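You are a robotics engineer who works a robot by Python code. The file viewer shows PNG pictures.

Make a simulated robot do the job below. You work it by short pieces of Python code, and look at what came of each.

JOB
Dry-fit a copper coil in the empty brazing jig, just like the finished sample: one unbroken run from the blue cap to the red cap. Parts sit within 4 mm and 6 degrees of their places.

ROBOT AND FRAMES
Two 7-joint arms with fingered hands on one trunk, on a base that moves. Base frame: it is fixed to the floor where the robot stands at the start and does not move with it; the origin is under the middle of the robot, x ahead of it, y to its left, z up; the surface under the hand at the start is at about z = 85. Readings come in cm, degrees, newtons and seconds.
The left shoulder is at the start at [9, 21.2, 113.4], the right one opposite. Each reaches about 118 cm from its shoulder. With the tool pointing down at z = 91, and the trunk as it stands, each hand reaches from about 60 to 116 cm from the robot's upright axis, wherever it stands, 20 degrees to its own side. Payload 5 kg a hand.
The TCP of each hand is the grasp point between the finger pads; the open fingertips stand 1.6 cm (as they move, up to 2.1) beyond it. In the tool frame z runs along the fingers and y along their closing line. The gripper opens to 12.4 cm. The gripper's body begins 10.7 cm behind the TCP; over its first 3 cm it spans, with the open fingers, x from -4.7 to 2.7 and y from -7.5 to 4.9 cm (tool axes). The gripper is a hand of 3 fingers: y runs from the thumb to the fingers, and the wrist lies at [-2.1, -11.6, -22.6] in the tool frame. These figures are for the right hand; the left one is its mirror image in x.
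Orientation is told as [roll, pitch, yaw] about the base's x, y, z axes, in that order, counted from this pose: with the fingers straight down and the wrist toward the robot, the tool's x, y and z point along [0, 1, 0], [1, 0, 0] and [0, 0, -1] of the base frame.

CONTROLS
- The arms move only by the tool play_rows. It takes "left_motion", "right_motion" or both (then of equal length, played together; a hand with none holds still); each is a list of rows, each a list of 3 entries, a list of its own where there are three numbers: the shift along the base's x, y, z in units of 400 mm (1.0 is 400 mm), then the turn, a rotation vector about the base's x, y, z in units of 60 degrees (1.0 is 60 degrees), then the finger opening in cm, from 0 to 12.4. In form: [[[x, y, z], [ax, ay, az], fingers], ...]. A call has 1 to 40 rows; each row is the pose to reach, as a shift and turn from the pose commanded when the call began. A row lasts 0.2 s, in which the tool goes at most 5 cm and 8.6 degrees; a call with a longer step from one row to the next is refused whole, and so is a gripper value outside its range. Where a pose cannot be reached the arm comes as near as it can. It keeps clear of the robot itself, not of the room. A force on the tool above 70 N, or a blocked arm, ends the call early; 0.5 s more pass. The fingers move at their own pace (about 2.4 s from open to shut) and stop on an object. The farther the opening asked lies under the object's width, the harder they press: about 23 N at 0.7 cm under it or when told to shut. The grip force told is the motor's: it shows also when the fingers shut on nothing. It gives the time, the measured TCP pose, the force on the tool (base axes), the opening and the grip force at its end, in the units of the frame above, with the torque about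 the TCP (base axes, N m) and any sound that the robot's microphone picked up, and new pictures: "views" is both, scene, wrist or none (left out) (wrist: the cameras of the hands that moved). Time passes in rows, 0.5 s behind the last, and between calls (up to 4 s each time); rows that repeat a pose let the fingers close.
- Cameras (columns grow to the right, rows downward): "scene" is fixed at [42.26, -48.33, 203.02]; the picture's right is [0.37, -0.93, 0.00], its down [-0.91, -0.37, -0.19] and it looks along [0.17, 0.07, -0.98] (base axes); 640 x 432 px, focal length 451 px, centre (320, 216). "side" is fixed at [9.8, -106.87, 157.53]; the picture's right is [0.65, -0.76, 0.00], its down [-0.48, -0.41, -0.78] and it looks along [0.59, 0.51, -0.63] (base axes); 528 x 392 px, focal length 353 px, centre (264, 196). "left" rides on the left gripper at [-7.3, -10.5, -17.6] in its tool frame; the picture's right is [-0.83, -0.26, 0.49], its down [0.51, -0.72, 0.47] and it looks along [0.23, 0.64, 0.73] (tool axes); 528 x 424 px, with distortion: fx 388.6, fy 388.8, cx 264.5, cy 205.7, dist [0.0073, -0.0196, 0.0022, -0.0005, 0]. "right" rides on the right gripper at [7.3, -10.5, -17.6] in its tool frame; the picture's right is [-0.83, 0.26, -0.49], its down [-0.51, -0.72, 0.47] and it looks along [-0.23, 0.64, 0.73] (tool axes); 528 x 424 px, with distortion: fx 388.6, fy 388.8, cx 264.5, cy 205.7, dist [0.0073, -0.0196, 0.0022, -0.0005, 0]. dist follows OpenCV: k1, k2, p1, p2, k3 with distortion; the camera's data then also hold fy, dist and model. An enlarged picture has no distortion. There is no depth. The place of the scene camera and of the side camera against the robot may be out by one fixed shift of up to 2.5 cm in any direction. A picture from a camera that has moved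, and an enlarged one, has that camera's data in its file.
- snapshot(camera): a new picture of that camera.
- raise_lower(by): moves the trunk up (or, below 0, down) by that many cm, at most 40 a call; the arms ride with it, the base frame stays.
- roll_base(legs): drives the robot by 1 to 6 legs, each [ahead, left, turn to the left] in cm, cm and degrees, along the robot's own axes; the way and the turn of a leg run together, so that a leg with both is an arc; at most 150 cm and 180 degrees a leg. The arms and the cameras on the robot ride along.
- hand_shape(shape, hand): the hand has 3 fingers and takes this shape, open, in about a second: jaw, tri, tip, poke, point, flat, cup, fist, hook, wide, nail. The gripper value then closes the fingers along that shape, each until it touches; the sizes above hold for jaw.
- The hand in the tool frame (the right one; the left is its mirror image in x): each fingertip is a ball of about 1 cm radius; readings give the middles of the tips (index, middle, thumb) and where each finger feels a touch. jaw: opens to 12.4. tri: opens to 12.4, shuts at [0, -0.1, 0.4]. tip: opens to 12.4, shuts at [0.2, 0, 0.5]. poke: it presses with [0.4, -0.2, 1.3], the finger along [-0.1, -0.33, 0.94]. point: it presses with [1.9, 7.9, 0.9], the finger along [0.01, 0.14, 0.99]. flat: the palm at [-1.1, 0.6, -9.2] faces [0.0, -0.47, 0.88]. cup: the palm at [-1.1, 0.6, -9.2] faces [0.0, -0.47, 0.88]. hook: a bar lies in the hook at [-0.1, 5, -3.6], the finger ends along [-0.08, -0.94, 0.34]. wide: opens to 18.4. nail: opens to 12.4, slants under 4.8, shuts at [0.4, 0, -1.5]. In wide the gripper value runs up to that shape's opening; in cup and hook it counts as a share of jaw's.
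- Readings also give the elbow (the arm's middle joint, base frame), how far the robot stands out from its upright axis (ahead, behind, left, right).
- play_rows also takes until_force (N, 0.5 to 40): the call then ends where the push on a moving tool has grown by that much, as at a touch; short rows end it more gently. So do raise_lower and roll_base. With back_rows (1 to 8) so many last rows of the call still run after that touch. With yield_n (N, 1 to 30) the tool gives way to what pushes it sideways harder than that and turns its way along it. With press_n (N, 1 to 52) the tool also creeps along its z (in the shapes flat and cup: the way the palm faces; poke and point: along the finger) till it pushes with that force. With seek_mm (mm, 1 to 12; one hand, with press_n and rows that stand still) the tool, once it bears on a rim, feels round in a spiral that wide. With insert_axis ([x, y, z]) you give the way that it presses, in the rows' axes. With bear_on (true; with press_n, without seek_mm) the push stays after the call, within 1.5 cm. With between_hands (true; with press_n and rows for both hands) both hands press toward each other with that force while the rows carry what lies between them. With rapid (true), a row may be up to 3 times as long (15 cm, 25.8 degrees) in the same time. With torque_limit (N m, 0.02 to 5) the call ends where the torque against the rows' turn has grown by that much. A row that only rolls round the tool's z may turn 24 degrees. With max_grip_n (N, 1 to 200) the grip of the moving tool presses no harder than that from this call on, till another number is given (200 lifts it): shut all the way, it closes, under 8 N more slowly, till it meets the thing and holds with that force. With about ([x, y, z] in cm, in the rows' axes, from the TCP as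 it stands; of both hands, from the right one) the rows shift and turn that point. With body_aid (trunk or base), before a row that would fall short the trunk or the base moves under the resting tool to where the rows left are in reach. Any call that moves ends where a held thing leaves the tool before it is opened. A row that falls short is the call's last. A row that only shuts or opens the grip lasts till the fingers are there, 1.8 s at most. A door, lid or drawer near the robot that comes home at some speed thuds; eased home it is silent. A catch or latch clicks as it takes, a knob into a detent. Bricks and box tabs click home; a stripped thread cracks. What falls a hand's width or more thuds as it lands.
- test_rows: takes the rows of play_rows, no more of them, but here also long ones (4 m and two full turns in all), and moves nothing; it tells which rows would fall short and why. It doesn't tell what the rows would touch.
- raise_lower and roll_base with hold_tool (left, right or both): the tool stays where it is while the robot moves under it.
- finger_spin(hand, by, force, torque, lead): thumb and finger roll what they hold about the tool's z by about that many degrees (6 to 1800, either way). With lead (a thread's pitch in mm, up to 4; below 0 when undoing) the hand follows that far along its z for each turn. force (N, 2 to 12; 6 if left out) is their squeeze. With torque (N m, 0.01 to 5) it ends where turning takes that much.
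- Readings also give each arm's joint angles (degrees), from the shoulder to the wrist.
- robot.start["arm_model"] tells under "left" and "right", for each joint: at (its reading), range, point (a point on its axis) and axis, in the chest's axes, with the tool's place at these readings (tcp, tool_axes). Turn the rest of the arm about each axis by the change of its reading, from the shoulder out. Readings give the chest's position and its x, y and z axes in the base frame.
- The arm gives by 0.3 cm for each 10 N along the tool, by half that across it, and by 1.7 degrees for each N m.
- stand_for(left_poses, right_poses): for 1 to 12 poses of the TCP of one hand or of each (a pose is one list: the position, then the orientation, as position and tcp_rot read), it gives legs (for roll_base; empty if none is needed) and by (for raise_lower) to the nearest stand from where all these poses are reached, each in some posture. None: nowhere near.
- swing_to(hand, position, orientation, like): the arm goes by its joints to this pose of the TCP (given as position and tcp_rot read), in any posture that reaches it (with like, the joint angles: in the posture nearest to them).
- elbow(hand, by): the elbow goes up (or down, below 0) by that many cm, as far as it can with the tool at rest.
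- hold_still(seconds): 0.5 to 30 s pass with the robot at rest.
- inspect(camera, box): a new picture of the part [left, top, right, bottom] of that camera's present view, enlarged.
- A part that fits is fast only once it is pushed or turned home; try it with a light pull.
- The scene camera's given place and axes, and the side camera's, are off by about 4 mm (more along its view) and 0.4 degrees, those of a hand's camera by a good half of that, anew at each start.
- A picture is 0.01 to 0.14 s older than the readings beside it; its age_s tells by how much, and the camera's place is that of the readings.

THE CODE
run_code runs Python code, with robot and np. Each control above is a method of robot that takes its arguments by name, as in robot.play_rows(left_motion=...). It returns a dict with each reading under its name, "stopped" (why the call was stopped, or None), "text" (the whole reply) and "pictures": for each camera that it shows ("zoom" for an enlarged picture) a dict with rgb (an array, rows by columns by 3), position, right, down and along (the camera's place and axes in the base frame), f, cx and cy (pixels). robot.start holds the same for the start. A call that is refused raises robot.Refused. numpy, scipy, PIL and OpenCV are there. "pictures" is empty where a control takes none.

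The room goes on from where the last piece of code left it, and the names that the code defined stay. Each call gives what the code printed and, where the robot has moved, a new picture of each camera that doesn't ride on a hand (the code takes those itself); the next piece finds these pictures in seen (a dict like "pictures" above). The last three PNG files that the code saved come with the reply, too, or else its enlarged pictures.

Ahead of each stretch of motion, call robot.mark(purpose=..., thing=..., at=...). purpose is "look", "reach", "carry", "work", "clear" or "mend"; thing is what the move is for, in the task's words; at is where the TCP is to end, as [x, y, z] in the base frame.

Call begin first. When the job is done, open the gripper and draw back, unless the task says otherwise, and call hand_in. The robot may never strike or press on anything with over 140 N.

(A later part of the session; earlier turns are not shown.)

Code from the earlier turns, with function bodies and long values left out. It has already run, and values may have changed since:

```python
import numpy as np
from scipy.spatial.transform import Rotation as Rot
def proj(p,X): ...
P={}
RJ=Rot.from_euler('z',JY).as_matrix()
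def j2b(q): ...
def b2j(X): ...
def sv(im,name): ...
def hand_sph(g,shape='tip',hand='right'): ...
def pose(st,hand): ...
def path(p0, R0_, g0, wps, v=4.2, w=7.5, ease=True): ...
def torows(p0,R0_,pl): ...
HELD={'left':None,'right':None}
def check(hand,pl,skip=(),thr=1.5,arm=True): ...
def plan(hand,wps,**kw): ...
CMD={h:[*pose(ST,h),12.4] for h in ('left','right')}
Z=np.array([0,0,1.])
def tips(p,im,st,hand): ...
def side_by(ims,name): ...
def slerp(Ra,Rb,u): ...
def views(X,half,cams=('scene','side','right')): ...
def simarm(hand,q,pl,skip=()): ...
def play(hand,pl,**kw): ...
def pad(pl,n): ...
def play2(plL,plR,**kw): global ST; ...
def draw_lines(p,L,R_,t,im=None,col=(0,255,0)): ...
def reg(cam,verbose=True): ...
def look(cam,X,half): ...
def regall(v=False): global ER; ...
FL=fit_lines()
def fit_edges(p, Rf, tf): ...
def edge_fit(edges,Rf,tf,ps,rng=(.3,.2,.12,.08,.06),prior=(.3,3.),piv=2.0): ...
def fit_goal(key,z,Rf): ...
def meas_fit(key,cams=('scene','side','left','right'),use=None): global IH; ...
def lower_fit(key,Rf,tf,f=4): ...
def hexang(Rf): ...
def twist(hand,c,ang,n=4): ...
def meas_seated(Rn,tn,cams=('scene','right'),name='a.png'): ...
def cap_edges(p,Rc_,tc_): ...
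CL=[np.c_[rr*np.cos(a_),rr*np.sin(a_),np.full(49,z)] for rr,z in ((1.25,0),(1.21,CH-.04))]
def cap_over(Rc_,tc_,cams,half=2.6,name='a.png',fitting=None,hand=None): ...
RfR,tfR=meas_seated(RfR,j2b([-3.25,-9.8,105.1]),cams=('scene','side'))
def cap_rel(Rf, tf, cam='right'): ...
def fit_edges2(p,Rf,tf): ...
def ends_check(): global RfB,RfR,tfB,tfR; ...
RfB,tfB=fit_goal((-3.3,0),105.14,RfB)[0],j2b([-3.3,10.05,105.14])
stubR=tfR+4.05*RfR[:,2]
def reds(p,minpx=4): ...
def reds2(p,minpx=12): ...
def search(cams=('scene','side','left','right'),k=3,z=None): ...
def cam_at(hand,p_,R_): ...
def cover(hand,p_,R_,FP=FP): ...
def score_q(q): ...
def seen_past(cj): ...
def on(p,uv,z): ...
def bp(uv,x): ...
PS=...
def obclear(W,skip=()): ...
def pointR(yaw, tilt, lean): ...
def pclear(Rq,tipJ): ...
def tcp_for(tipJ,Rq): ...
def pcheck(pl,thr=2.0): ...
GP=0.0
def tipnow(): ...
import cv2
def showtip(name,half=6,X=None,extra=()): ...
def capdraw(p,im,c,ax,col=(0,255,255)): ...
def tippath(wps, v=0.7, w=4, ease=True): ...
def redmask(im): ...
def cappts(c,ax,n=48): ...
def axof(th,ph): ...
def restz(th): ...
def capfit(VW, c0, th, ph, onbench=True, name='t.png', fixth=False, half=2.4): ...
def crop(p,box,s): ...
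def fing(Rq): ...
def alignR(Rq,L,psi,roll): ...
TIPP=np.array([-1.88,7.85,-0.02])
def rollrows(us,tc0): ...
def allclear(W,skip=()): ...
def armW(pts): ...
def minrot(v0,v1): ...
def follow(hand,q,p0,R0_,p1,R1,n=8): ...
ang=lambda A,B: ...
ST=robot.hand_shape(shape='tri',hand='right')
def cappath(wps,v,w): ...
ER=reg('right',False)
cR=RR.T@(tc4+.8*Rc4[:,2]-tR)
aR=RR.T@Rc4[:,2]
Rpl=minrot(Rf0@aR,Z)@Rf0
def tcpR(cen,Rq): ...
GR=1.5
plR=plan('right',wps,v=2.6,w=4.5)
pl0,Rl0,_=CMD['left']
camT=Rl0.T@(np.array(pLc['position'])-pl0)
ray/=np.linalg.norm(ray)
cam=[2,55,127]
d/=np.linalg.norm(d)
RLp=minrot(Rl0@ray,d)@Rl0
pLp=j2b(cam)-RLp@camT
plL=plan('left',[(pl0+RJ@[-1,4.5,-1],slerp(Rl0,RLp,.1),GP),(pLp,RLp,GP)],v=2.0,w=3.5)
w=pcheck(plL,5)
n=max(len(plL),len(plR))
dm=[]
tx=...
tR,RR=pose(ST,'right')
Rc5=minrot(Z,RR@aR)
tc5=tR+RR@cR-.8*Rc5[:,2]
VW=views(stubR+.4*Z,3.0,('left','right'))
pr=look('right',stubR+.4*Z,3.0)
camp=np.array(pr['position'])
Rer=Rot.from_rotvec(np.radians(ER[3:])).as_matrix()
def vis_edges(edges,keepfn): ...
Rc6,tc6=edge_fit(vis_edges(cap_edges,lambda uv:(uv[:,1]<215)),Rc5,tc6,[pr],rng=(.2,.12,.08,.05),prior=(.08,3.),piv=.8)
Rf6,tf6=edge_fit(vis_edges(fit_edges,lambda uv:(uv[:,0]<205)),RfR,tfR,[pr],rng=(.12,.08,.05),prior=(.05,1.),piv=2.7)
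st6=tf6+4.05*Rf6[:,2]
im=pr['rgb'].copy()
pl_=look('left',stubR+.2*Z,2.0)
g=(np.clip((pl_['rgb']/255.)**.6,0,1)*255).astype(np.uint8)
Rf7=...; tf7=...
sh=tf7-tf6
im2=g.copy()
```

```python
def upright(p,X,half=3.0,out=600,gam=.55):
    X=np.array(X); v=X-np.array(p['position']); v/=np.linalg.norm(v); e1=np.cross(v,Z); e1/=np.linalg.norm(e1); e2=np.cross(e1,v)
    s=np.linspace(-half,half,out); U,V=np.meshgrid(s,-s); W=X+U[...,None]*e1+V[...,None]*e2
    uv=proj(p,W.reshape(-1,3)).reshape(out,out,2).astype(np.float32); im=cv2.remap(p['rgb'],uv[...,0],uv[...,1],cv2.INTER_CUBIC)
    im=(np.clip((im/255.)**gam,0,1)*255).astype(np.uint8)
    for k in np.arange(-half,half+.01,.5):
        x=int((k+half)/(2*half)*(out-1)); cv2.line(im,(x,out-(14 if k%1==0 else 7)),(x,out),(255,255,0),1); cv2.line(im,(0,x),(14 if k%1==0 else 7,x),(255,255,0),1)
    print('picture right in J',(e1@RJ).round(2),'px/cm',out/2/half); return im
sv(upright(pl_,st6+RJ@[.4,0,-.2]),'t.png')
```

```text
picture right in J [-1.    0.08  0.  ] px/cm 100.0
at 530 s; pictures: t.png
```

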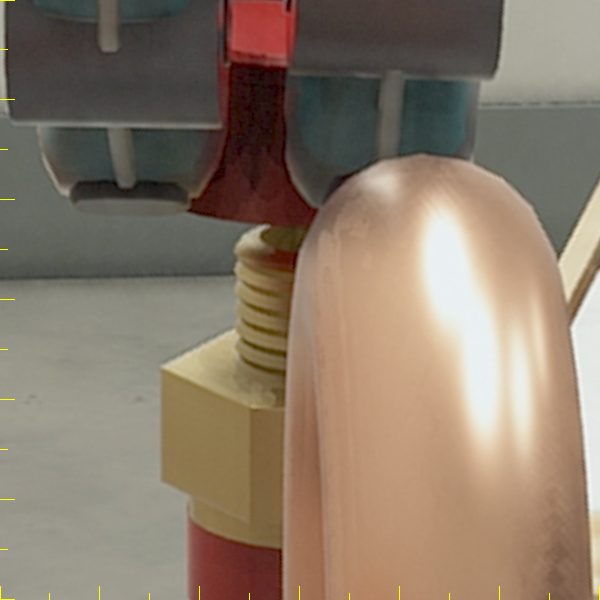

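```python
p0,R0_,_=CMD['right']; tR,RR=pose(ST,'right')
A=minrot(Rc6[:,2],Rf6[:,2]); piv=tc6-(tR-p0)
def movecap(A,dJv,u=1.0):
    Au=Rot.from_rotvec(Rot.from_matrix(A).as_rotvec()*u).as_matrix(); return (piv+Au@(p0-piv)+RJ@np.array(dJv),Au@R0_,GR)
pl=[movecap(A,[-.25,-.02,-.02],.4),movecap(A,[-.52,-.04,-.1],.85),movecap(A,[-.62,-.05,-.25],1)]
robot.mark(purpose='carry',thing='red cap',at=[float(x) for x in pl[-1][0]])
r=play('right',pl,until_force=3)
def measure(Rc_,tc_):
    global ER
    ER=reg('right',False); pr=look('right',stubR+.2*Z,3.0)
    R1,t1=edge_fit(vis_edges(cap_edges,lambda uv:(uv[:,1]<225)),Rc_,tc_,[pr],rng=(.25,.15,.08,.05),prior=(.1,2.),piv=.8)
    R2,t2=edge_fit(vis_edges(fit_edges,lambda uv:(uv[:,0]<195)),Rf6,tf6,[pr],rng=(.15,.08,.05),prior=(.06,1.),piv=2.7)
    s2=t2+4.05*R2[:,2]; print('cap rim',b2j(t1),R1[:,2]@RJ,'stub',b2j(s2),'offset',(t1-s2)@RJ)
    im=pr['rgb'].copy(); draw_lines(pr,CL,R1,t1,im,(0,255,0)); draw_lines(pr,FL[2:],R2,t2,im,(0,255,255))
    side_by([im,upright(look('left',stubR+.2*Z,2.0),st6+RJ@[.4,0,-.2])],'t.png'); return R1,t1
t1_,R1_=pose(ST,'right'); v=(tc6-np.array(pr['position'])); v/=np.linalg.norm(v); tcg=tc6+.24*v
Rc7,tc7=measure(R1_@RR.T@Rc6,t1_+R1_@RR.T@(tcg-tR))
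```

```text
t=530.9 posJ=[ -3.63 -10.07 111.16] F=[0.01 0.22 0.4 ] T=[-0.03 -0.01 -0.01] gap=1.79 grip=3.7 q=[130, 115, -63, 131, 135, -82, -32] elbow=[-34. -48. 113.] back=29.0
   ['right_touch: [[0.66, 1.32, 0.41], [-0.81, 1.19, 0.15], [-0.01, -1.01, 0.21]]']
   errJ [ 0.08 -0.08 -0.1 ] rot [-0.16 -0.27  0.13]
  edge fit pts [36] med 0.005 shift [-0.06 -0.08  0.23] rot [-0.07  0.36 -0.  ]
  edge fit pts [68] med 0.005 shift [ 0.02 -0.06 -0.02] rot [ 0.5  -0.14  0.07]
cap rim [ -3.55  -9.95 109.75] [0.   0.03 1.  ] stub [ -3.29  -9.79 109.12] offset [-0.26 -0.16  0.63]
picture right in J [-1.    0.08  0.  ] px/cm 100.0
at 531 s; pictures: scene, side, t.png
```

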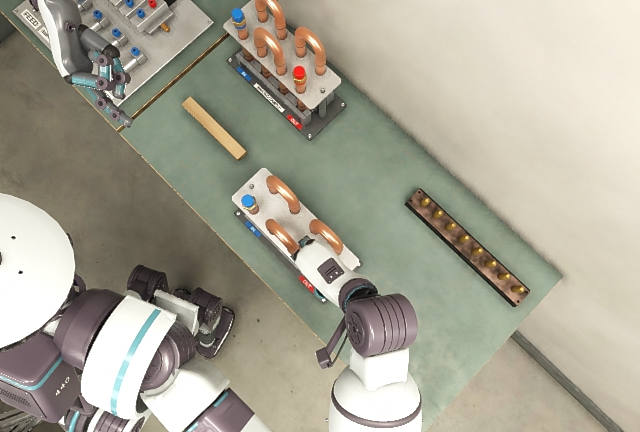

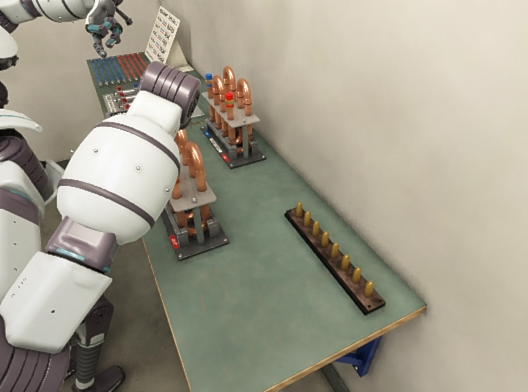

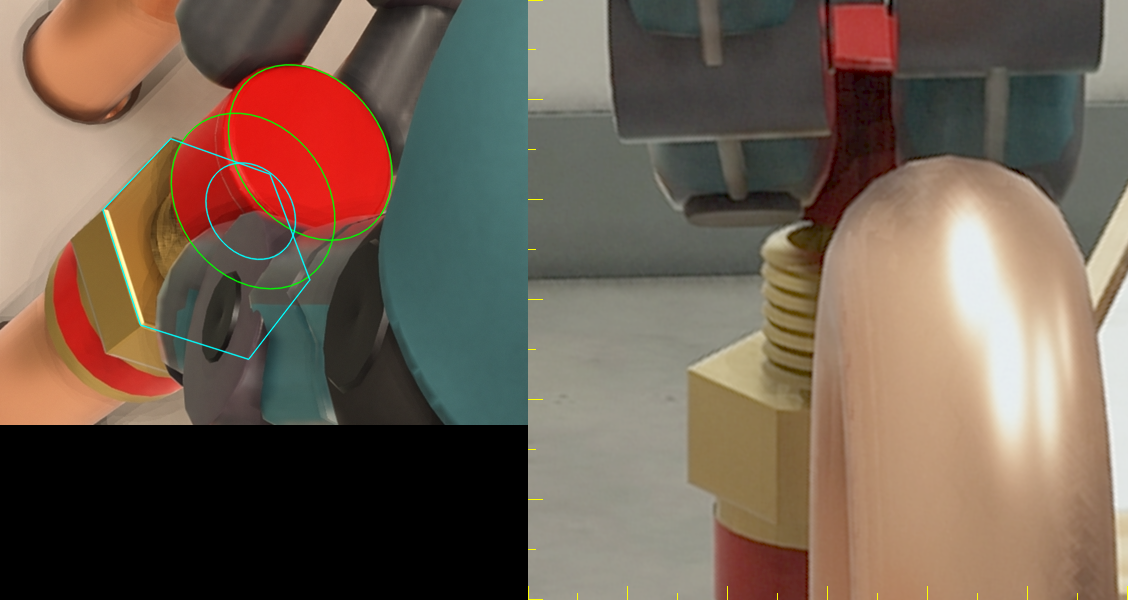

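```python
p0,R0_,_=CMD['right']; tB,RB=pose(ST,'right')
pl=[(p0+RJ@np.array([.15,.08-.02*z,-z]),R0_,GR) for z in (.12,.3,.5,.75,1.05,1.35,1.6,1.8,1.95,2.1)]
robot.mark(purpose='carry',thing='red cap',at=[float(x) for x in pl[-2][0]])
r=play('right',pl,until_force=2.5)
t1_,R1_=pose(ST,'right'); print('moved',(t1_-tB)@RJ, ST['right_fingertips'])
Rc8,tc8=measure(Rc7,tc7+RJ@[.08,.08,-.17]+(t1_-tB))
```

```text
t=533.7 posJ=[ -3.63 -10.09 109.39] F=[-0.35  0.07  0.  ] T=[-0.02 -0.01  0.  ] gap=1.8 grip=3.1 q=[129, 116, -65, 132, 134, -80, -34] elbow=[-35. -48. 113.] back=29.0
   ['right_touch: [[0.59, 1.28, 0.42], [-0.71, 1.18, 0.35], [0.14, -0.89, 0.31]]', "stopped in row 10 (right hand): the force on the tool changed by as much as was asked; the commanded pose now lies on the row's line, as far along as the tool got"]
   errJ [-0.07 -0.14  0.23] rot [-0.16 -0.27  0.13]
moved [-0.   -0.02 -1.77] [[1.2, 1.88, 0.43], [-1.26, 1.83, 0.54], [0.06, -1.79, 0.33]]
  edge fit pts [28] med 0.001 shift [-0.03  0.1   0.21] rot [ 0.03  0.4  -0.01]
  edge fit pts [58] med 0.008 shift [-0.11  0.06 -0.01] rot [ 2.36 -2.16 -0.4 ]
cap rim [ -3.5   -9.8  108.02] [0.01 0.02 1.  ] stub [ -3.46  -9.72 109.12] offset [-0.04 -0.08 -1.11]
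picture right in J [-1.    0.08  0.  ] px/cm 100.0
at 534 s; pictures: scene, side, t.png
```

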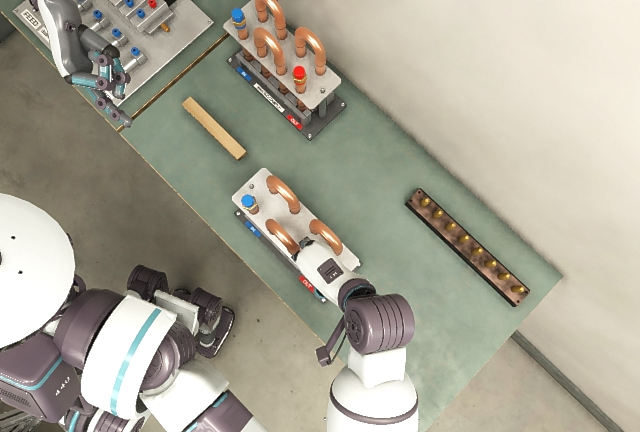

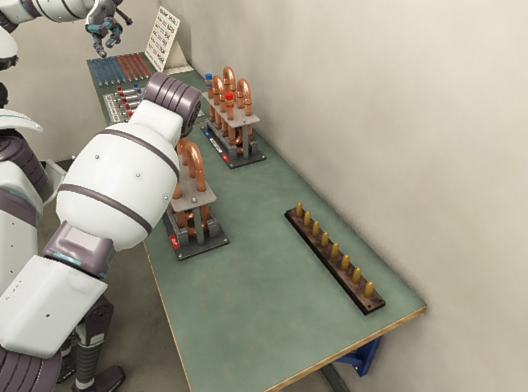

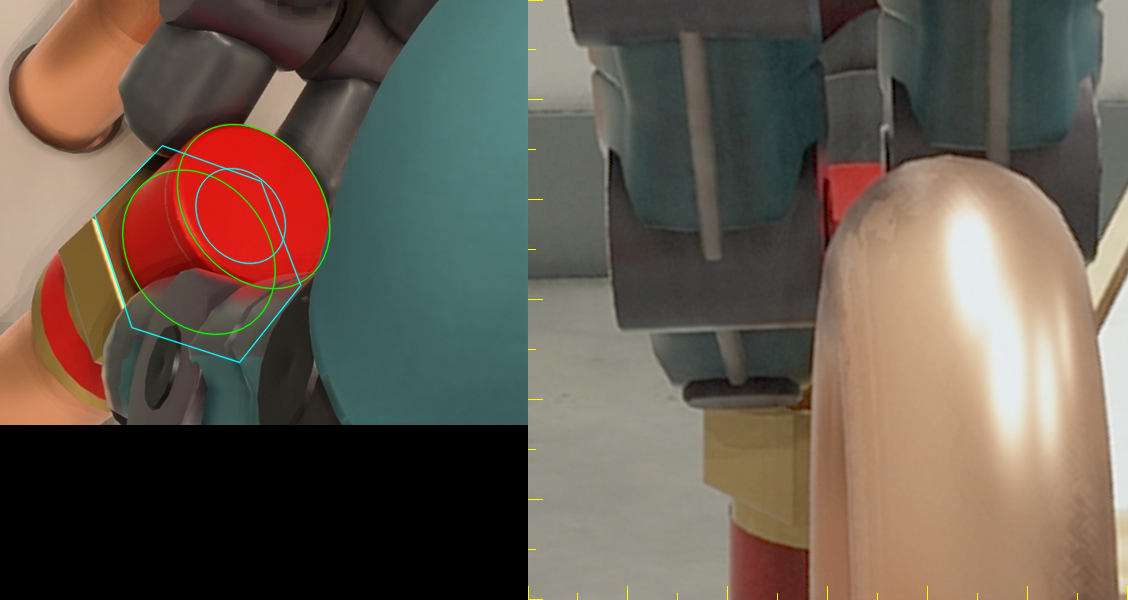

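```python
p0,R0_,_=CMD['right']; tB,RB=pose(ST,'right'); print('cmd',b2j(p0),'is',b2j(tB))
pl=[(p0+RJ@np.array([x,y,-z]),R0_,GR) for x,y,z in ((.1,0,.08),(.17,0,.17),(.17,0,.26),(.17,0,.33),(.17,0,.33))]
robot.mark(purpose='work',thing='red cap',at=[float(x) for x in pl[-1][0]])
r=play('right',pl,until_force=9)
t1_,R1_=pose(ST,'right'); print('moved',(t1_-tB)@RJ, ST['right_fingertips'])
Rc9,tc9=measure(Rc8,tc8+(t1_-tB)*[1,1,.5])
```

```text
cmd [ -3.56  -9.95 109.39] is [ -3.63 -10.09 109.39]
 t=534.8 posJ=[ -3.38  -9.95 109.23] F=[-0.26  0.11  6.8 ] T=[ 0.07 -0.06 -0.03] gap=1.81 grip=3.3 q=[129, 116, -66, 132, 134, -79, -34] elbow=[-35. -48. 113.] back=29.1
   ['right_touch: [[0.64, 1.39, 0.48], [-0.97, 1.23, 1.14], [0.14, -1.07, 0.39]]']
   errJ [ 0.02 -0.    0.17] rot [-0.06 -0.29  0.03]
moved [ 0.26  0.14 -0.16] [[1.2, 1.88, 0.43], [-1.35, 1.8, 0.46], [0.06, -1.79, 0.33]]
  edge fit pts [29] med 0.005 shift [-0.03 -0.12 -0.04] rot [ 0.37  0.87 -0.02]
  edge fit pts [57] med 0.008 shift [ 0.04 -0.   -0.01] rot [ 2.59 -1.   -1.41]
cap rim [ -3.29  -9.77 107.9 ] [0.02 0.02 1.  ] stub [ -3.29  -9.79 109.13] offset [-0.01  0.02 -1.23]
picture right in J [-1.    0.08  0.  ] px/cm 100.0
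at 535 s; pictures: scene, side, t.png
```

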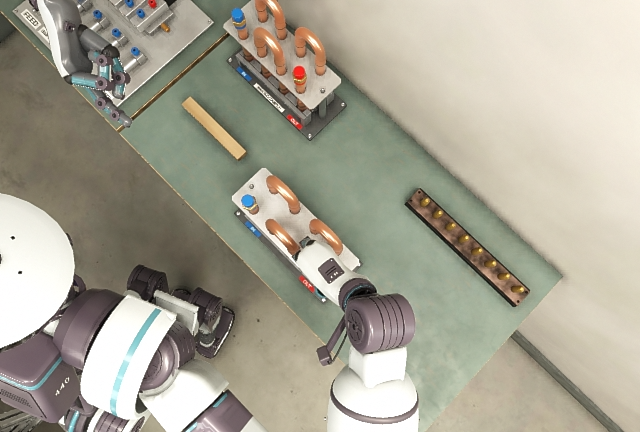

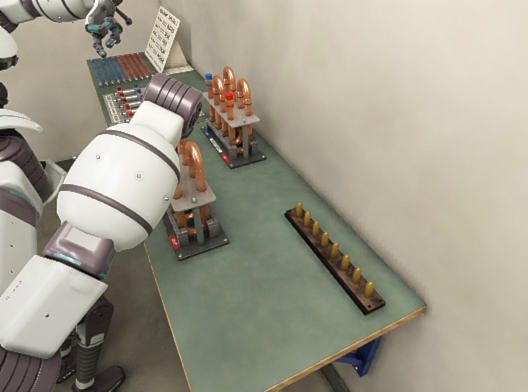

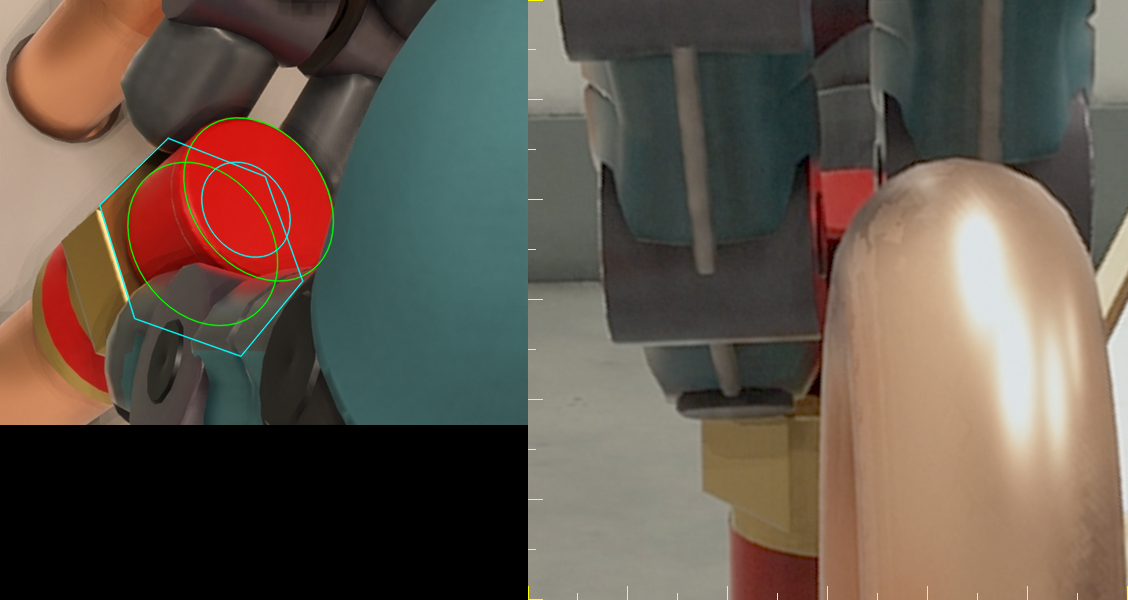

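```python
p0,R0_,_=CMD['right']; HELD['right']=None
pl=[(p0+Z*.12,R0_,2.4),(p0+Z*.12,R0_,3.4),(p0+Z*.3,R0_,3.6)]
pl+=path(p0+Z*.3,R0_,3.6,[(p0+Z*3.5,R0_,3.8),(p0+Z*6+RJ@[0,-4,0],R0_,5.0)],v=1.8)
check('right',pl[1:],skip=('fitR',),thr=2)
robot.mark(purpose='clear',thing='red cap',at=[float(x) for x in pl[-1][0]])
r=play('right',pl,max_grip_n=200) if False else play('right',pl)
regall(True)
VW=views(stubR-1*Z,3.4,('scene','side','left','right'))
side_by([p['rgb'] for c,p in VW[:2]],'u.png')
side_by([upright(dict(VW)['left'],st6+RJ@[.4,0,-.2]),dict(VW)['right']['rgb']],'t.png')
```

```text
rows 8 near: {'T-3.3_3': (1.9, 'row0', 'hand1'), 'top2': (1.9, 'row0', 'hand17'), 'top3': (1.8, 'row1', 'hand0')} joint margin 12 q [127. 115. -58. 125. 139. -87. -34.]
 t=537.7 posJ=[ -3.34 -13.98 115.06] F=[-0.29  0.42  0.1 ] T=[0.01 0.01 0.02] gap=4.96 grip=0.2 q=[130, 115, -60, 125, 138, -88, -34] elbow=[-34. -48. 113.] back=29.0
   errJ [ 0.06 -0.02  0.  ] rot [0.3  0.05 0.16]
  reg right {'jFI': 9.2, 'jFO': 0.6, 'jIN': 0.7, 'jOUT': 2.5} e [ 0.06 -0.02 -0.  ] [-0.02 -0.07  0.01]
picture right in J [-1.    0.08  0.  ] px/cm 100.0
at 538 s; pictures: scene, side, u.png, t.png
```

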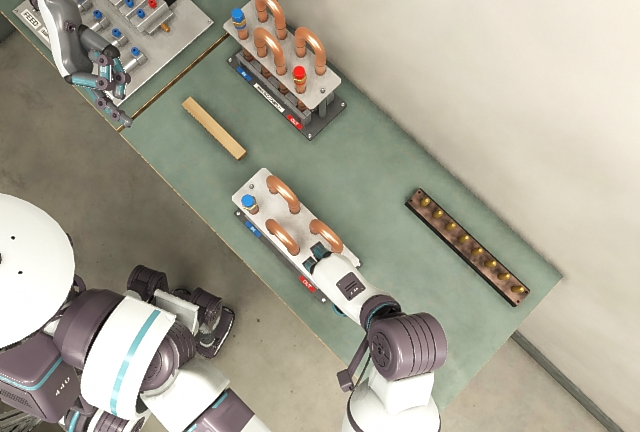

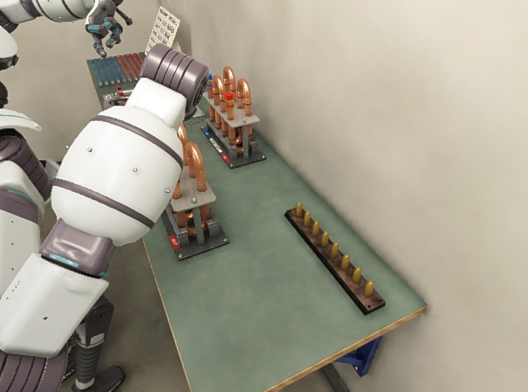

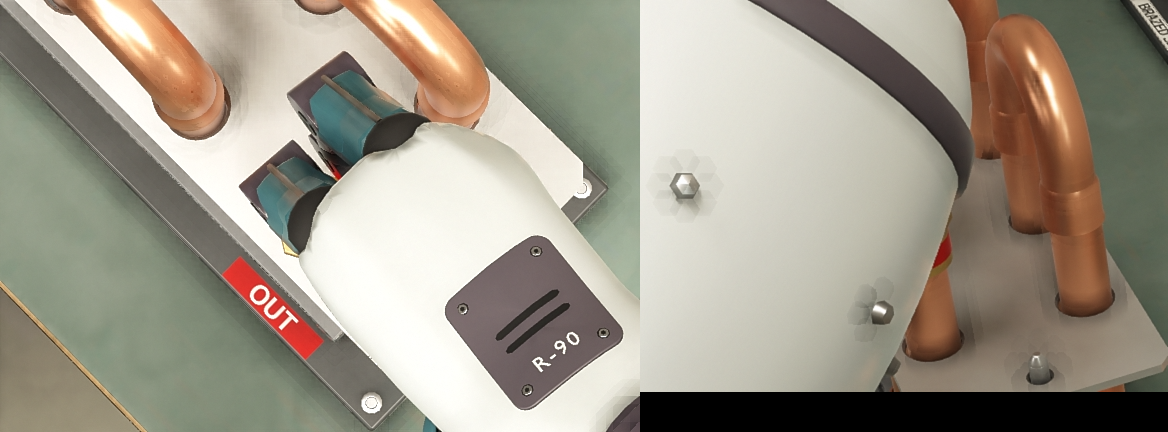

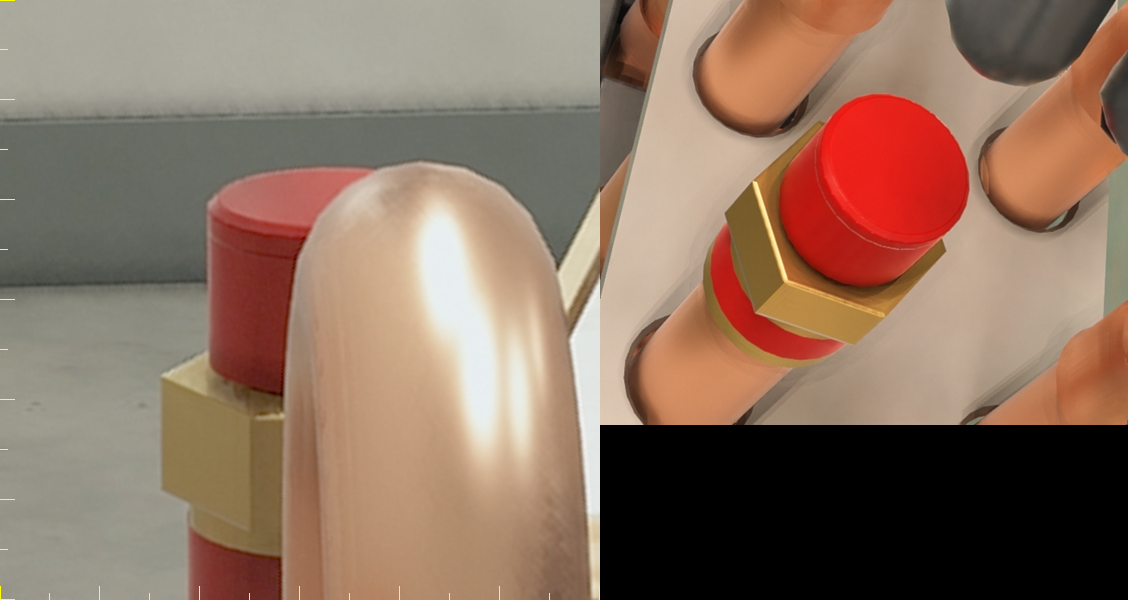

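```python
ims=[]
for nm,X in (('blue',tfB+3.0*Z),('red',tfR+3.0*Z)):
    p=look('left',X,3.0)
    if p is not None: ims.append(upright(p,X+RJ@[.4,0,0],out=480))
print([k for k in P.keys()])
for X in ([24.3,42.9,108.1],[24.3,23,108.1]):
    for cam in ('left','side'):
        p=look(cam,j2b(X),3.5)
        if p is not None: ims.append(upright(p,j2b(X),out=480,gam=.8)); print(cam,X)
side_by(ims[:4],'t.png')
if len(ims)>4: side_by(ims[4:],'u.png')
```

```text
picture right in J [-0.99  0.11  0.  ] px/cm 80.0
picture right in J [-1.    0.08  0.  ] px/cm 80.0
['sFI', 'sFO', 'sBO', 'jFI', 'jBI', 'jBO', 'jFO', 'pinI', 'pinO', 'phI', 'phO', 'pB1', 'pB2', 'pB3', 'pB4', 'pF1', 'pF2', 'pF3', 'capB', 'capR', 'scapB', 'scapR', 'spinO', 'rk1', 'rk2', 'rk3', 'fitB', 'fitR', 't0', 't1', 't2', 't3', 't4', 't5', 't6', 't7', 'jIN', 'jOUT', 'sIN', 'sOUT', 'sBI']
picture right in J [ 0.96 -0.3   0.  ] px/cm 80.0
side [24.3, 42.9, 108.1]
picture right in J [ 0.94 -0.35  0.  ] px/cm 80.0
side [24.3, 23, 108.1]
at 538 s; pictures: t.png
```

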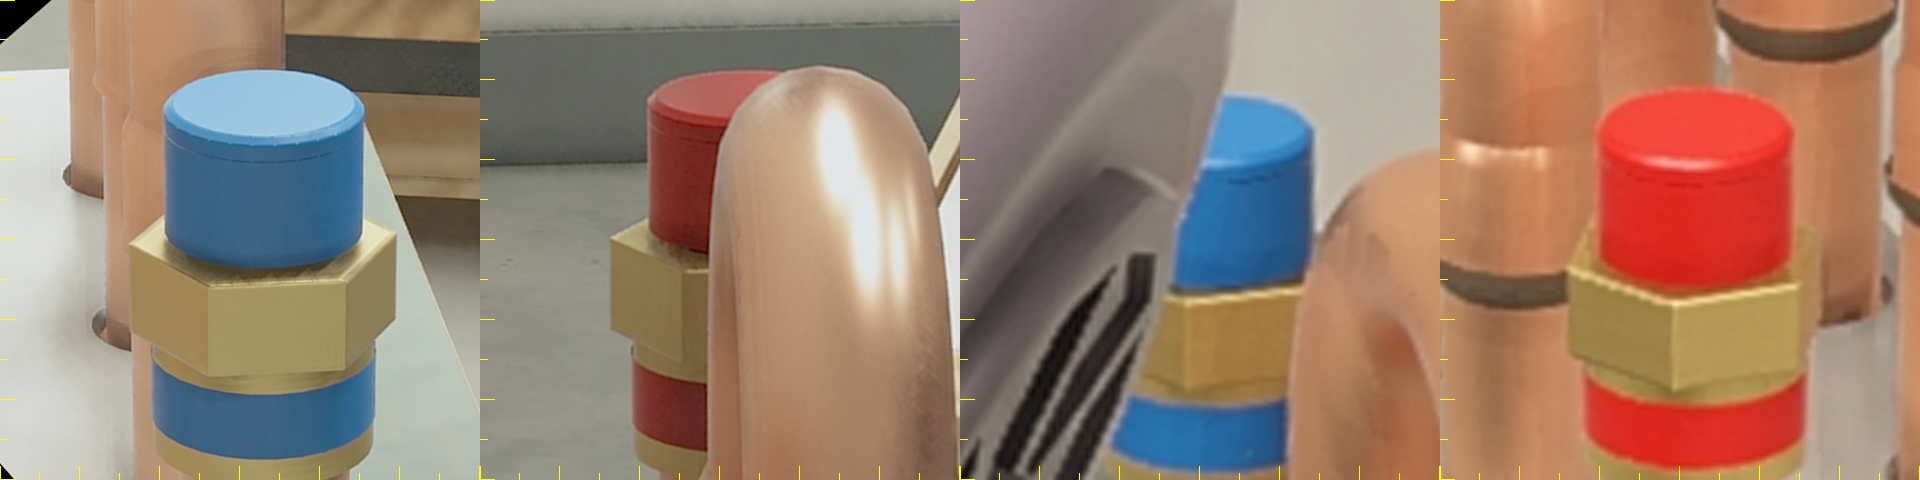

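```python
def seat(cam,tf,Rf,label,occl=None):
    p=look(cam,tf+2.6*Z,3.2)
    ke=lambda e:(e if occl is None else vis_edges(e,occl))
    R1,t1=edge_fit(ke(fit_edges2),Rf,tf,[p],rng=(.5,.3,.2,.1,.06),prior=(.4,4.),piv=2.)
    R2,t2=edge_fit(ke(cap_edges),R1,t1+2.8*R1[:,2],[p],rng=(.2,.12,.08,.06),prior=(.1,1.),piv=.8)
    v=t1-np.array(p['position']); v/=np.linalg.norm(v); up=np.cross(np.cross(v,Z),v); up/=np.linalg.norm(up)
    print(label,cam,'cap middle above hex top (in the picture plane) %.2f'%((t2+.8*R2[:,2]-t1-2.72*R1[:,2])@up/up[2]), 'fitting z %.2f'%t1[2])
    uv=proj(p,t1+2.4*Z)[0]; ppc=p['f']/((t1-p['position'])@p['along']); q=crop(p,[*(uv-2.8*ppc),*(uv+2.8*ppc)],460/(5.6*ppc)); im=q['rgb'].copy()
    draw_lines(q,FL[:3],R1,t1,im,(0,255,255)); draw_lines(q,CL,R2,t2,im,(0,255,0)); return im
print(b2j(P['scapR']),b2j(P['scapB']))
Rs=Rot.from_rotvec([0,0,np.radians(-30)]).as_matrix()@RJ
ims=[seat('left',tfB,RfB,'my blue'),seat('right',tfR,RfR,'my red')]
for hx in (0,30):
    Rs=Rot.from_rotvec([0,0,np.radians(hx)]).as_matrix()@RfB
    ims.append(seat('side',np.r_[P['scapR'][:2],105.1],minrot(Rs[:,2],Z)@Rs,'sample red %d'%hx))
side_by(ims,'t.png')
```

```text
[ 24.65  23.33 109.26] [ 24.56  42.91 109.36]
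  edge fit pts [54] med 0.012 shift [0.68 3.78 2.06] rot [-2.58 -1.41  1.48]
  edge fit pts [34] med 0.019 shift [-0.08  0.01 -0.14] rot [ 2.53 -8.49 -0.03]
my blue left cap middle above hex top (in the picture plane) 0.72 fitting z 107.20
  edge fit pts [68] med 0.006 shift [-0.05  0.    0.37] rot [ 3.96 -1.5  -0.2 ]
  edge fit pts [56] med 0.006 shift [-0.04  0.02 -0.02] rot [-0.22  0.06 -0.  ]
my red right cap middle above hex top (in the picture plane) 0.80 fitting z 105.45
  edge fit pts [75] med 0.027 shift [0.01 0.03 0.26] rot [ 7.89 -3.47 -1.35]
  edge fit pts [56] med 0.020 shift [-0.01  0.02 -0.23] rot [-0.3  -0.02 -0.02]
sample red 0 side cap middle above hex top (in the picture plane) 0.58 fitting z 105.38
  edge fit pts [54] med 0.019 shift [-2.74 -7.37  3.93] rot [ 15.58  -1.51 -22.58]
  edge fit pts [37] med 0.032 shift [ 0.05 -0.12 -0.11] rot [ 5.38 -5.14  0.15]
sample red 30 side cap middle above hex top (in the picture plane) 0.59 fitting z 109.10
at 538 s; pictures: t.png
```

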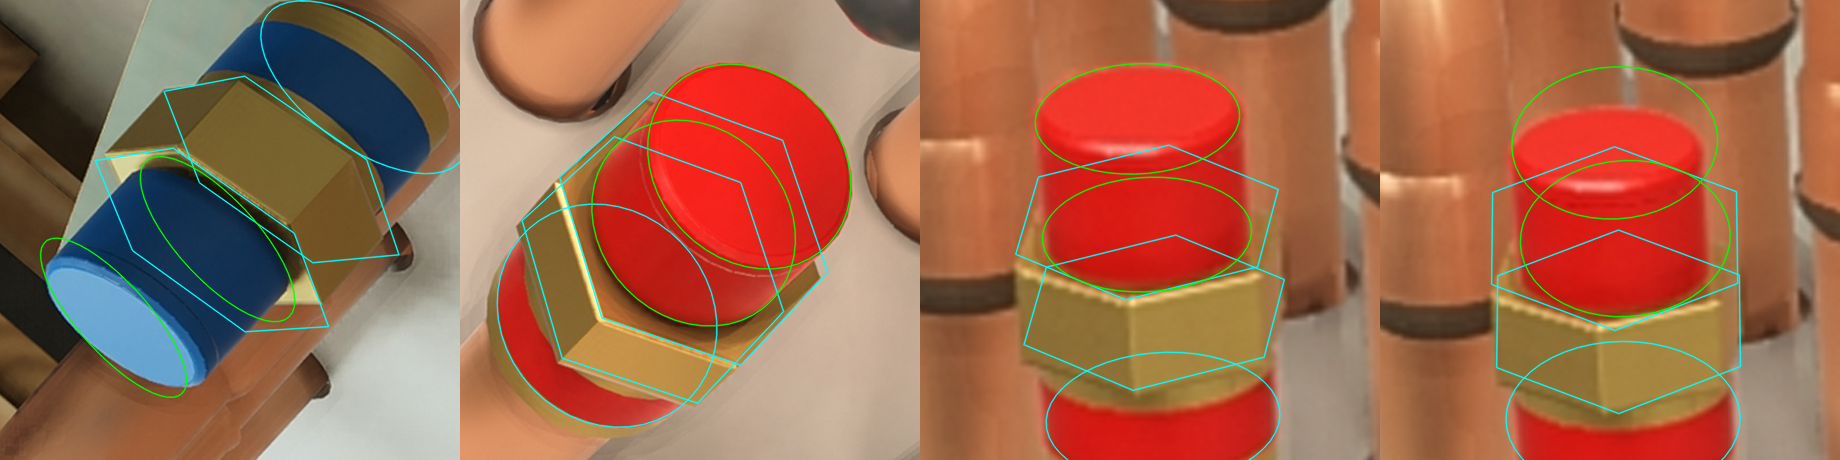

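```python
capTop=j2b([-3.29,-9.77,109.6])
pl=plan('right',[(capTop+Z*2.6-Rpl@np.array([0,.1,0]),Rpl,0.0)],v=1.2); pl+=[pl[-1]]*2
robot.mark(purpose='reach',thing='red cap',at=[float(x) for x in pl[-1][0]])
r=play('right',pl,max_grip_n=12)
tR,RR=pose(ST,'right'); T3=np.array(ST['right_fingertips'])@RR.T+tR; print(ST['right_fingertips']); print((T3-capTop)@RJ)
ER=reg('right',True)
side_by([upright(look('left',stubR+.5*Z,3.0),st6+RJ@[.4,0,.3]),look('right',stubR+.5*Z,3.2)['rgb']],'t.png')
```

```text
t=539.8 posJ=[ -3.39  -9.83 112.13] F=[ 0.71 -0.9   0.5 ] T=[-0.01 -0.02 -0.02] gap=0.0 grip=0.0 q=[130, 115, -61, 132, 134, -80, -32] elbow=[-34. -48. 113.] back=29.0
   errJ [-0.08  0.04 -0.06] rot [ 0.12 -0.05 -0.07]
[[1.13, 0.53, 0.45], [-1.29, 0.68, 0.45], [0.01, -1.31, 0.28]]
[[-1.1   0.69  2.1 ]
 [ 1.3   0.42  2.17]
 [-0.33 -1.32  2.15]]
  reg right {'sFI': 0.1, 'jFI': 9.7, 'jIN': 1.2, 'jOUT': 0.3} e [-0.04 -0.07  0.02] [-0.06  0.06  0.01]
picture right in J [-1.    0.08  0.  ] px/cm 100.0
at 540 s; pictures: scene, side, t.png
```

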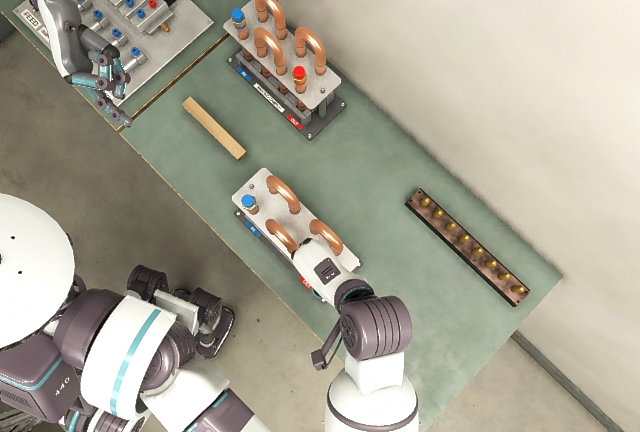

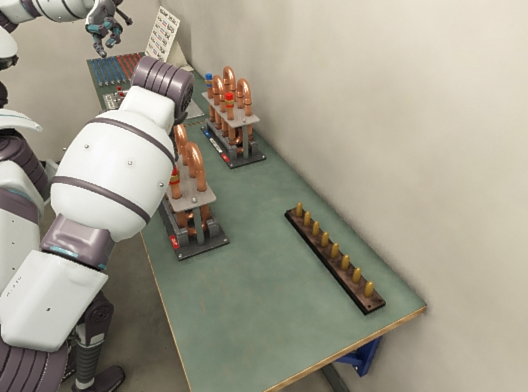

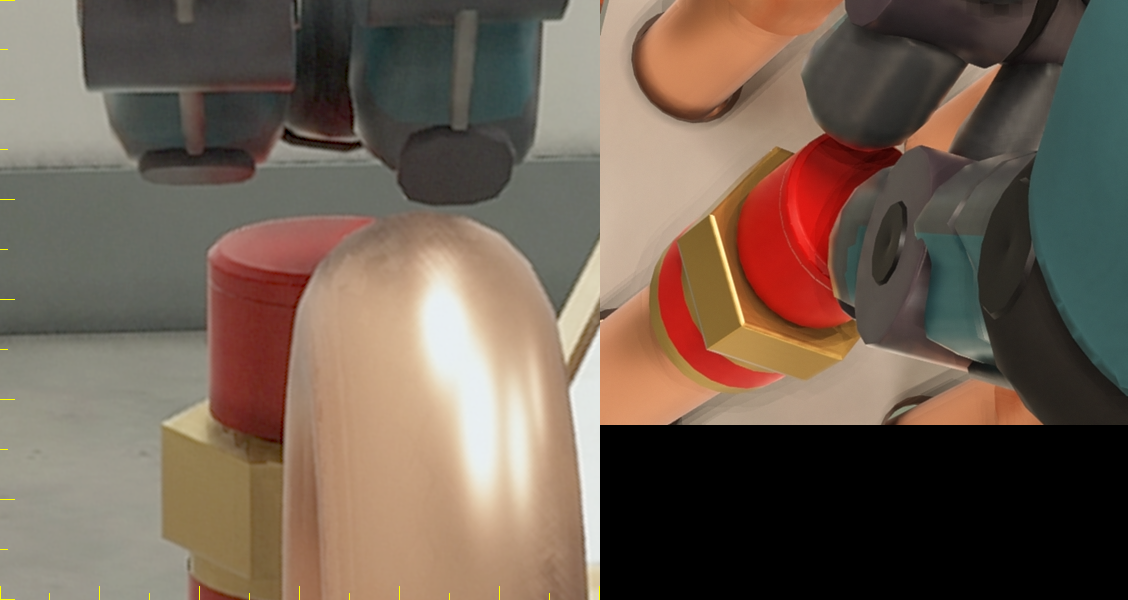

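```python
p0,R0_,_=CMD['right']
pl=[(p0+RJ@[.03,.05,-z],R0_,0.0) for z in (.4,.8,1.1,1.3,1.5,1.65,1.8,1.95,2.1)]
robot.mark(purpose='work',thing='red cap',at=[float(x) for x in pl[-1][0]])
r=play('right',pl,until_force=17)
tR,RR=pose(ST,'right'); T3=np.array(ST['right_fingertips'])@RR.T+tR; print((T3-capTop)@RJ)
side_by([upright(look('left',stubR+.5*Z,3.0),st6+RJ@[.4,0,.3]),look('right',stubR+.5*Z,3.2)['rgb']],'t.png')
```

```text
t=541.8 posJ=[ -3.13  -9.76 111.31] F=[0. 0. 4.] T=[-0.06  0.03  0.03] gap=0.0 grip=11.9 q=[130, 115, -63, 132, 133, -80, -33] elbow=[-34. -48. 113.] back=29.0
   ['right_touch: [-, -, [0.22, -0.46, 0.79]]', 'heard: snap', "stopped in row 7 (right hand): the force on the tool changed by as much as was asked; the commanded pose now lies on the row's line, as far along as the tool got"]
   errJ [0.15 0.06 1.22] rot [ 0.02 -0.03 -0.07]
[[-0.93  0.82  1.24]
 [ 1.52  0.2   1.36]
 [ 0.09 -0.69  1.45]]
picture right in J [-1.    0.08  0.  ] px/cm 100.0
at 542 s; pictures: scene, side, t.png
```

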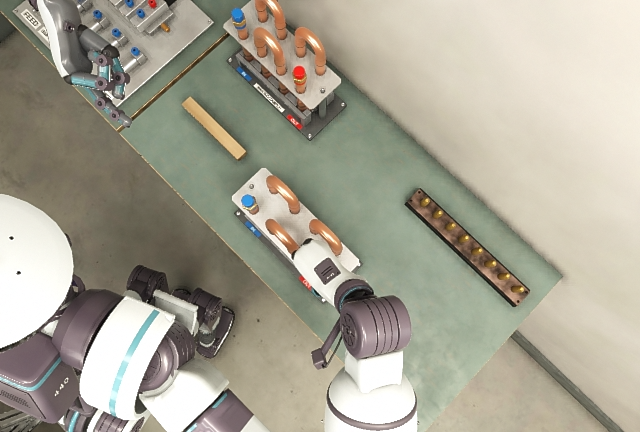

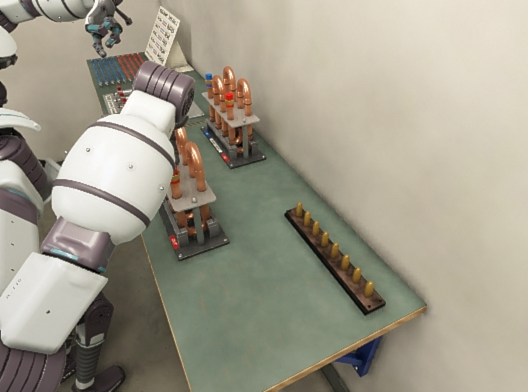

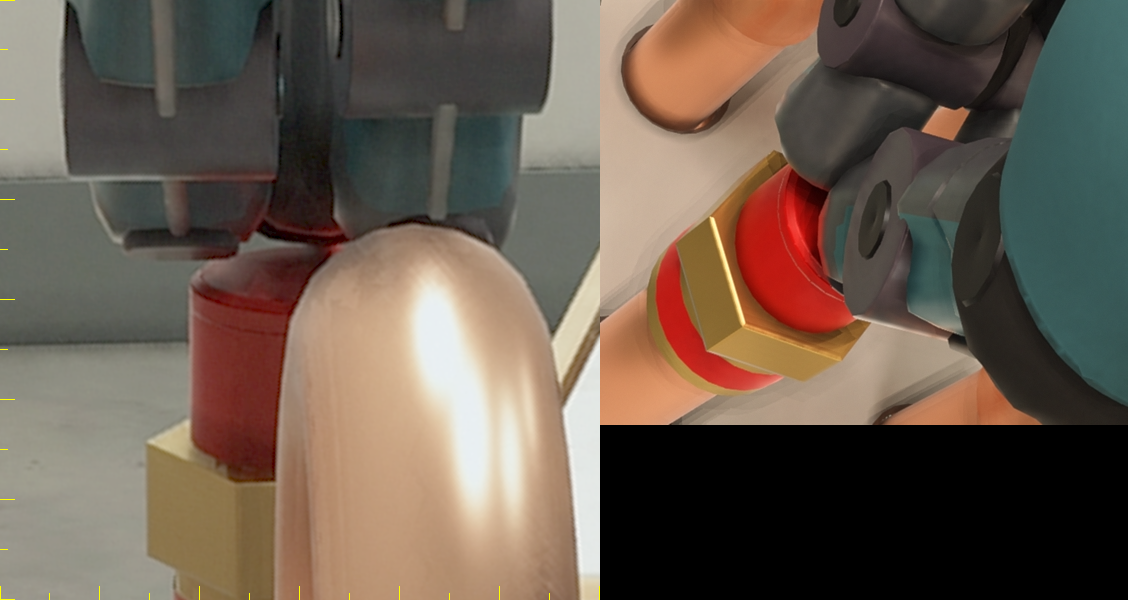

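```python
import types
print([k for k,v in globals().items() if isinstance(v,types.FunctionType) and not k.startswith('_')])
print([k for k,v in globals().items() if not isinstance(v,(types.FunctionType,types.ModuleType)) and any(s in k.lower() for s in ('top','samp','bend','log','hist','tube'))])
import linecache
src={k:''.join(v[2]) for k,v in linecache.cache.items() if k.startswith('code') and len(v)>2}
print(len(src))
import re
for k,s in src.items():
    for m in re.finditer(r"(until_force|press_n)=([0-9.]+)",s):
        if float(m.group(2))>=6: print(k,m.group(0),'|',[l.strip()[:110] for l in s.split('\n') if 'robot.mark' in l][-1:] )
```

```text
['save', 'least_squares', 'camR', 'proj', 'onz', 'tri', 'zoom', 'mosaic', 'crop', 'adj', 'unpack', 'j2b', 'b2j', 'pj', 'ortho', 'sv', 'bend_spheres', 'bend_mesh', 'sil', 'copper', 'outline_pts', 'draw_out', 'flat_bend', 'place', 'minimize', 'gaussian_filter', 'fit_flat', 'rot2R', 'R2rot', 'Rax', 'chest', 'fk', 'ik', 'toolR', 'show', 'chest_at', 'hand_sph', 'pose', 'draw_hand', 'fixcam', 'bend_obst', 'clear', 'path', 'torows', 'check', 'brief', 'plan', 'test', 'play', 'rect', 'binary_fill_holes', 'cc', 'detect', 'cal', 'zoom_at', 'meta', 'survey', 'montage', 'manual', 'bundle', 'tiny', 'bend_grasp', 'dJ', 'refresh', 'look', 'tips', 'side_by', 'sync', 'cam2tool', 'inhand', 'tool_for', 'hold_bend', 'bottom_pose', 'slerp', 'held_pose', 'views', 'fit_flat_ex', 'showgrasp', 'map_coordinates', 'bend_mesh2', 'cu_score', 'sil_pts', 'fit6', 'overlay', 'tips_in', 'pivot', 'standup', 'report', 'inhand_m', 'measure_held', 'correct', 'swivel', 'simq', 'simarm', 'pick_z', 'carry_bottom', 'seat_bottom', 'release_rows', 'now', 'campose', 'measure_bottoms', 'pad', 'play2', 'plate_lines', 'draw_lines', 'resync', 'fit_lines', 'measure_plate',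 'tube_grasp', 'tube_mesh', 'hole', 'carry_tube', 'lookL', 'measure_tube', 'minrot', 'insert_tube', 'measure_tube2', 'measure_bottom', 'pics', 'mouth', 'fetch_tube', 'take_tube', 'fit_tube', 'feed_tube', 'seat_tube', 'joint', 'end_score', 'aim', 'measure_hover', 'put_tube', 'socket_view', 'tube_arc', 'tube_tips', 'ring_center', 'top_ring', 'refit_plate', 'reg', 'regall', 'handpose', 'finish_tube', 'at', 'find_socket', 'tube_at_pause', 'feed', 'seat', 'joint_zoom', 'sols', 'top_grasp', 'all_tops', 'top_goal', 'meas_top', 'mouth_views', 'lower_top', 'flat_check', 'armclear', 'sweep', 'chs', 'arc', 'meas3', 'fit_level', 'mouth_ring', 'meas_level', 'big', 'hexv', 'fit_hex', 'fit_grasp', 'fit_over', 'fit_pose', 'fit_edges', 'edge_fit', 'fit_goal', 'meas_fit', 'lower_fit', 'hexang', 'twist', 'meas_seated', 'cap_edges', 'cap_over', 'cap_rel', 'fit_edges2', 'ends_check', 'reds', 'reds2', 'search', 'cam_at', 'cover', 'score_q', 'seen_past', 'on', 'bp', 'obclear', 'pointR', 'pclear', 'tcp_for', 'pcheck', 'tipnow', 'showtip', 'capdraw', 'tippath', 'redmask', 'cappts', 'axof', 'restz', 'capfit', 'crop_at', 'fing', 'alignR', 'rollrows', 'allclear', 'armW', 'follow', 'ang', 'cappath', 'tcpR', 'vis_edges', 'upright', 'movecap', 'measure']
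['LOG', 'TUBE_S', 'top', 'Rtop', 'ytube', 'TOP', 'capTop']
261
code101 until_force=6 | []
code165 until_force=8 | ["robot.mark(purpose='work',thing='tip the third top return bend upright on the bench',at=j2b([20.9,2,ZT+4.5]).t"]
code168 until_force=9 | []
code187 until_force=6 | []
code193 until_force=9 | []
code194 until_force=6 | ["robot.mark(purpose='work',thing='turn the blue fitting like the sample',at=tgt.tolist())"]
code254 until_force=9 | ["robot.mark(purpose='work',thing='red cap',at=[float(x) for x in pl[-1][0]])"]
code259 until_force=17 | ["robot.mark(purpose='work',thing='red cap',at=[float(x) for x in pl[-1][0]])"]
at 542 s; pictures: none, as the robot has not moved
```

```python
capTopB=tfB+4.55*RfB[:,2]; print(b2j(capTopB))
tR,RR=pose(ST,'right'); mid=np.array(ST['right_fingertips']).mean(0); print(ST['right_fingertips'],mid)
p0,R0_,_=CMD['right']; hv=capTopB+Z*2.2-Rpl@mid
pl=plan('right',[(p0+Z*3.2+RJ@[0,1.5,0],Rpl,0.0),(hv+Z*2.6+RJ@[0,-2,0],Rpl,0.0),(hv,Rpl,0.0)],v=2.6)
w=check('right',pl[1:],thr=2.5); simarm('right',ST['right_joint angles'],pl)
assert all(v[0]>.7 for v in w.values())
robot.mark(purpose='reach',thing='blue cap',at=[float(x) for x in hv])
r=play('right',pl)
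tR,RR=pose(ST,'right'); T3=np.array(ST['right_fingertips'])@RR.T+tR; print((T3-capTopB)@RJ,(T3-capTopB).mean(0)@RJ)
ER=reg('right',True)
pr=look('right',capTopB,3.2); im=pr['rgb'].copy(); draw_lines(pr,CL,RfB,tfB+2.87*RfB[:,2],im,(0,255,0)); tips(pr,im,ST,'right')
side_by([upright(look('left',capTopB,3.0),capTopB+RJ@[.6,0,-.3]),im],'t.png')
```

```text
[ -3.3   10.05 109.69]
[[1.23, 0.57, 0.49], [-1.29, 0.39, 0.41], [-0.04, -0.72, 0.21]] [-0.03  0.08  0.37]
 rows 10 near: {'top3': (0.8, 'row4', 'hand1'), 'fitB': (0.9, 'row9', 'hand1')} joint margin 4 q [121.  88. -50. 140. 118. -71.   1.]
  arm clearance (np.float64(11.6), 'fitR', 10) margin 4 q [121.  88. -50. 140. 118. -71.   1.] elbow [-13. -43. 115.]
 t=544.3 posJ=[ -3.25   9.89 111.99] F=[ 1.04  0.11 -0.2 ] T=[-0.01  0.03  0.  ] gap=0.0 grip=11.7 q=[122, 88, -52, 141, 118, -71, 1] elbow=[-13. -43. 115.] back=29.0
   errJ [ 0.11 -0.06 -0.26] rot [ 0.04  0.07 -0.16]
[[-1.05  0.52  1.77]
 [ 1.4   0.03  1.95]
 [-0.03 -0.86  2.04]] [ 0.11 -0.1   1.92]
  reg right {'sBO': 0.2, 'jFI': 8.5, 'jIN': 0.5} e [ 0.01 -0.05  0.01] [-0.1  -0.05 -0.1 ]
picture right in J [-0.99  0.11  0.  ] px/cm 100.0
at 544 s; pictures: scene, side, t.png
```

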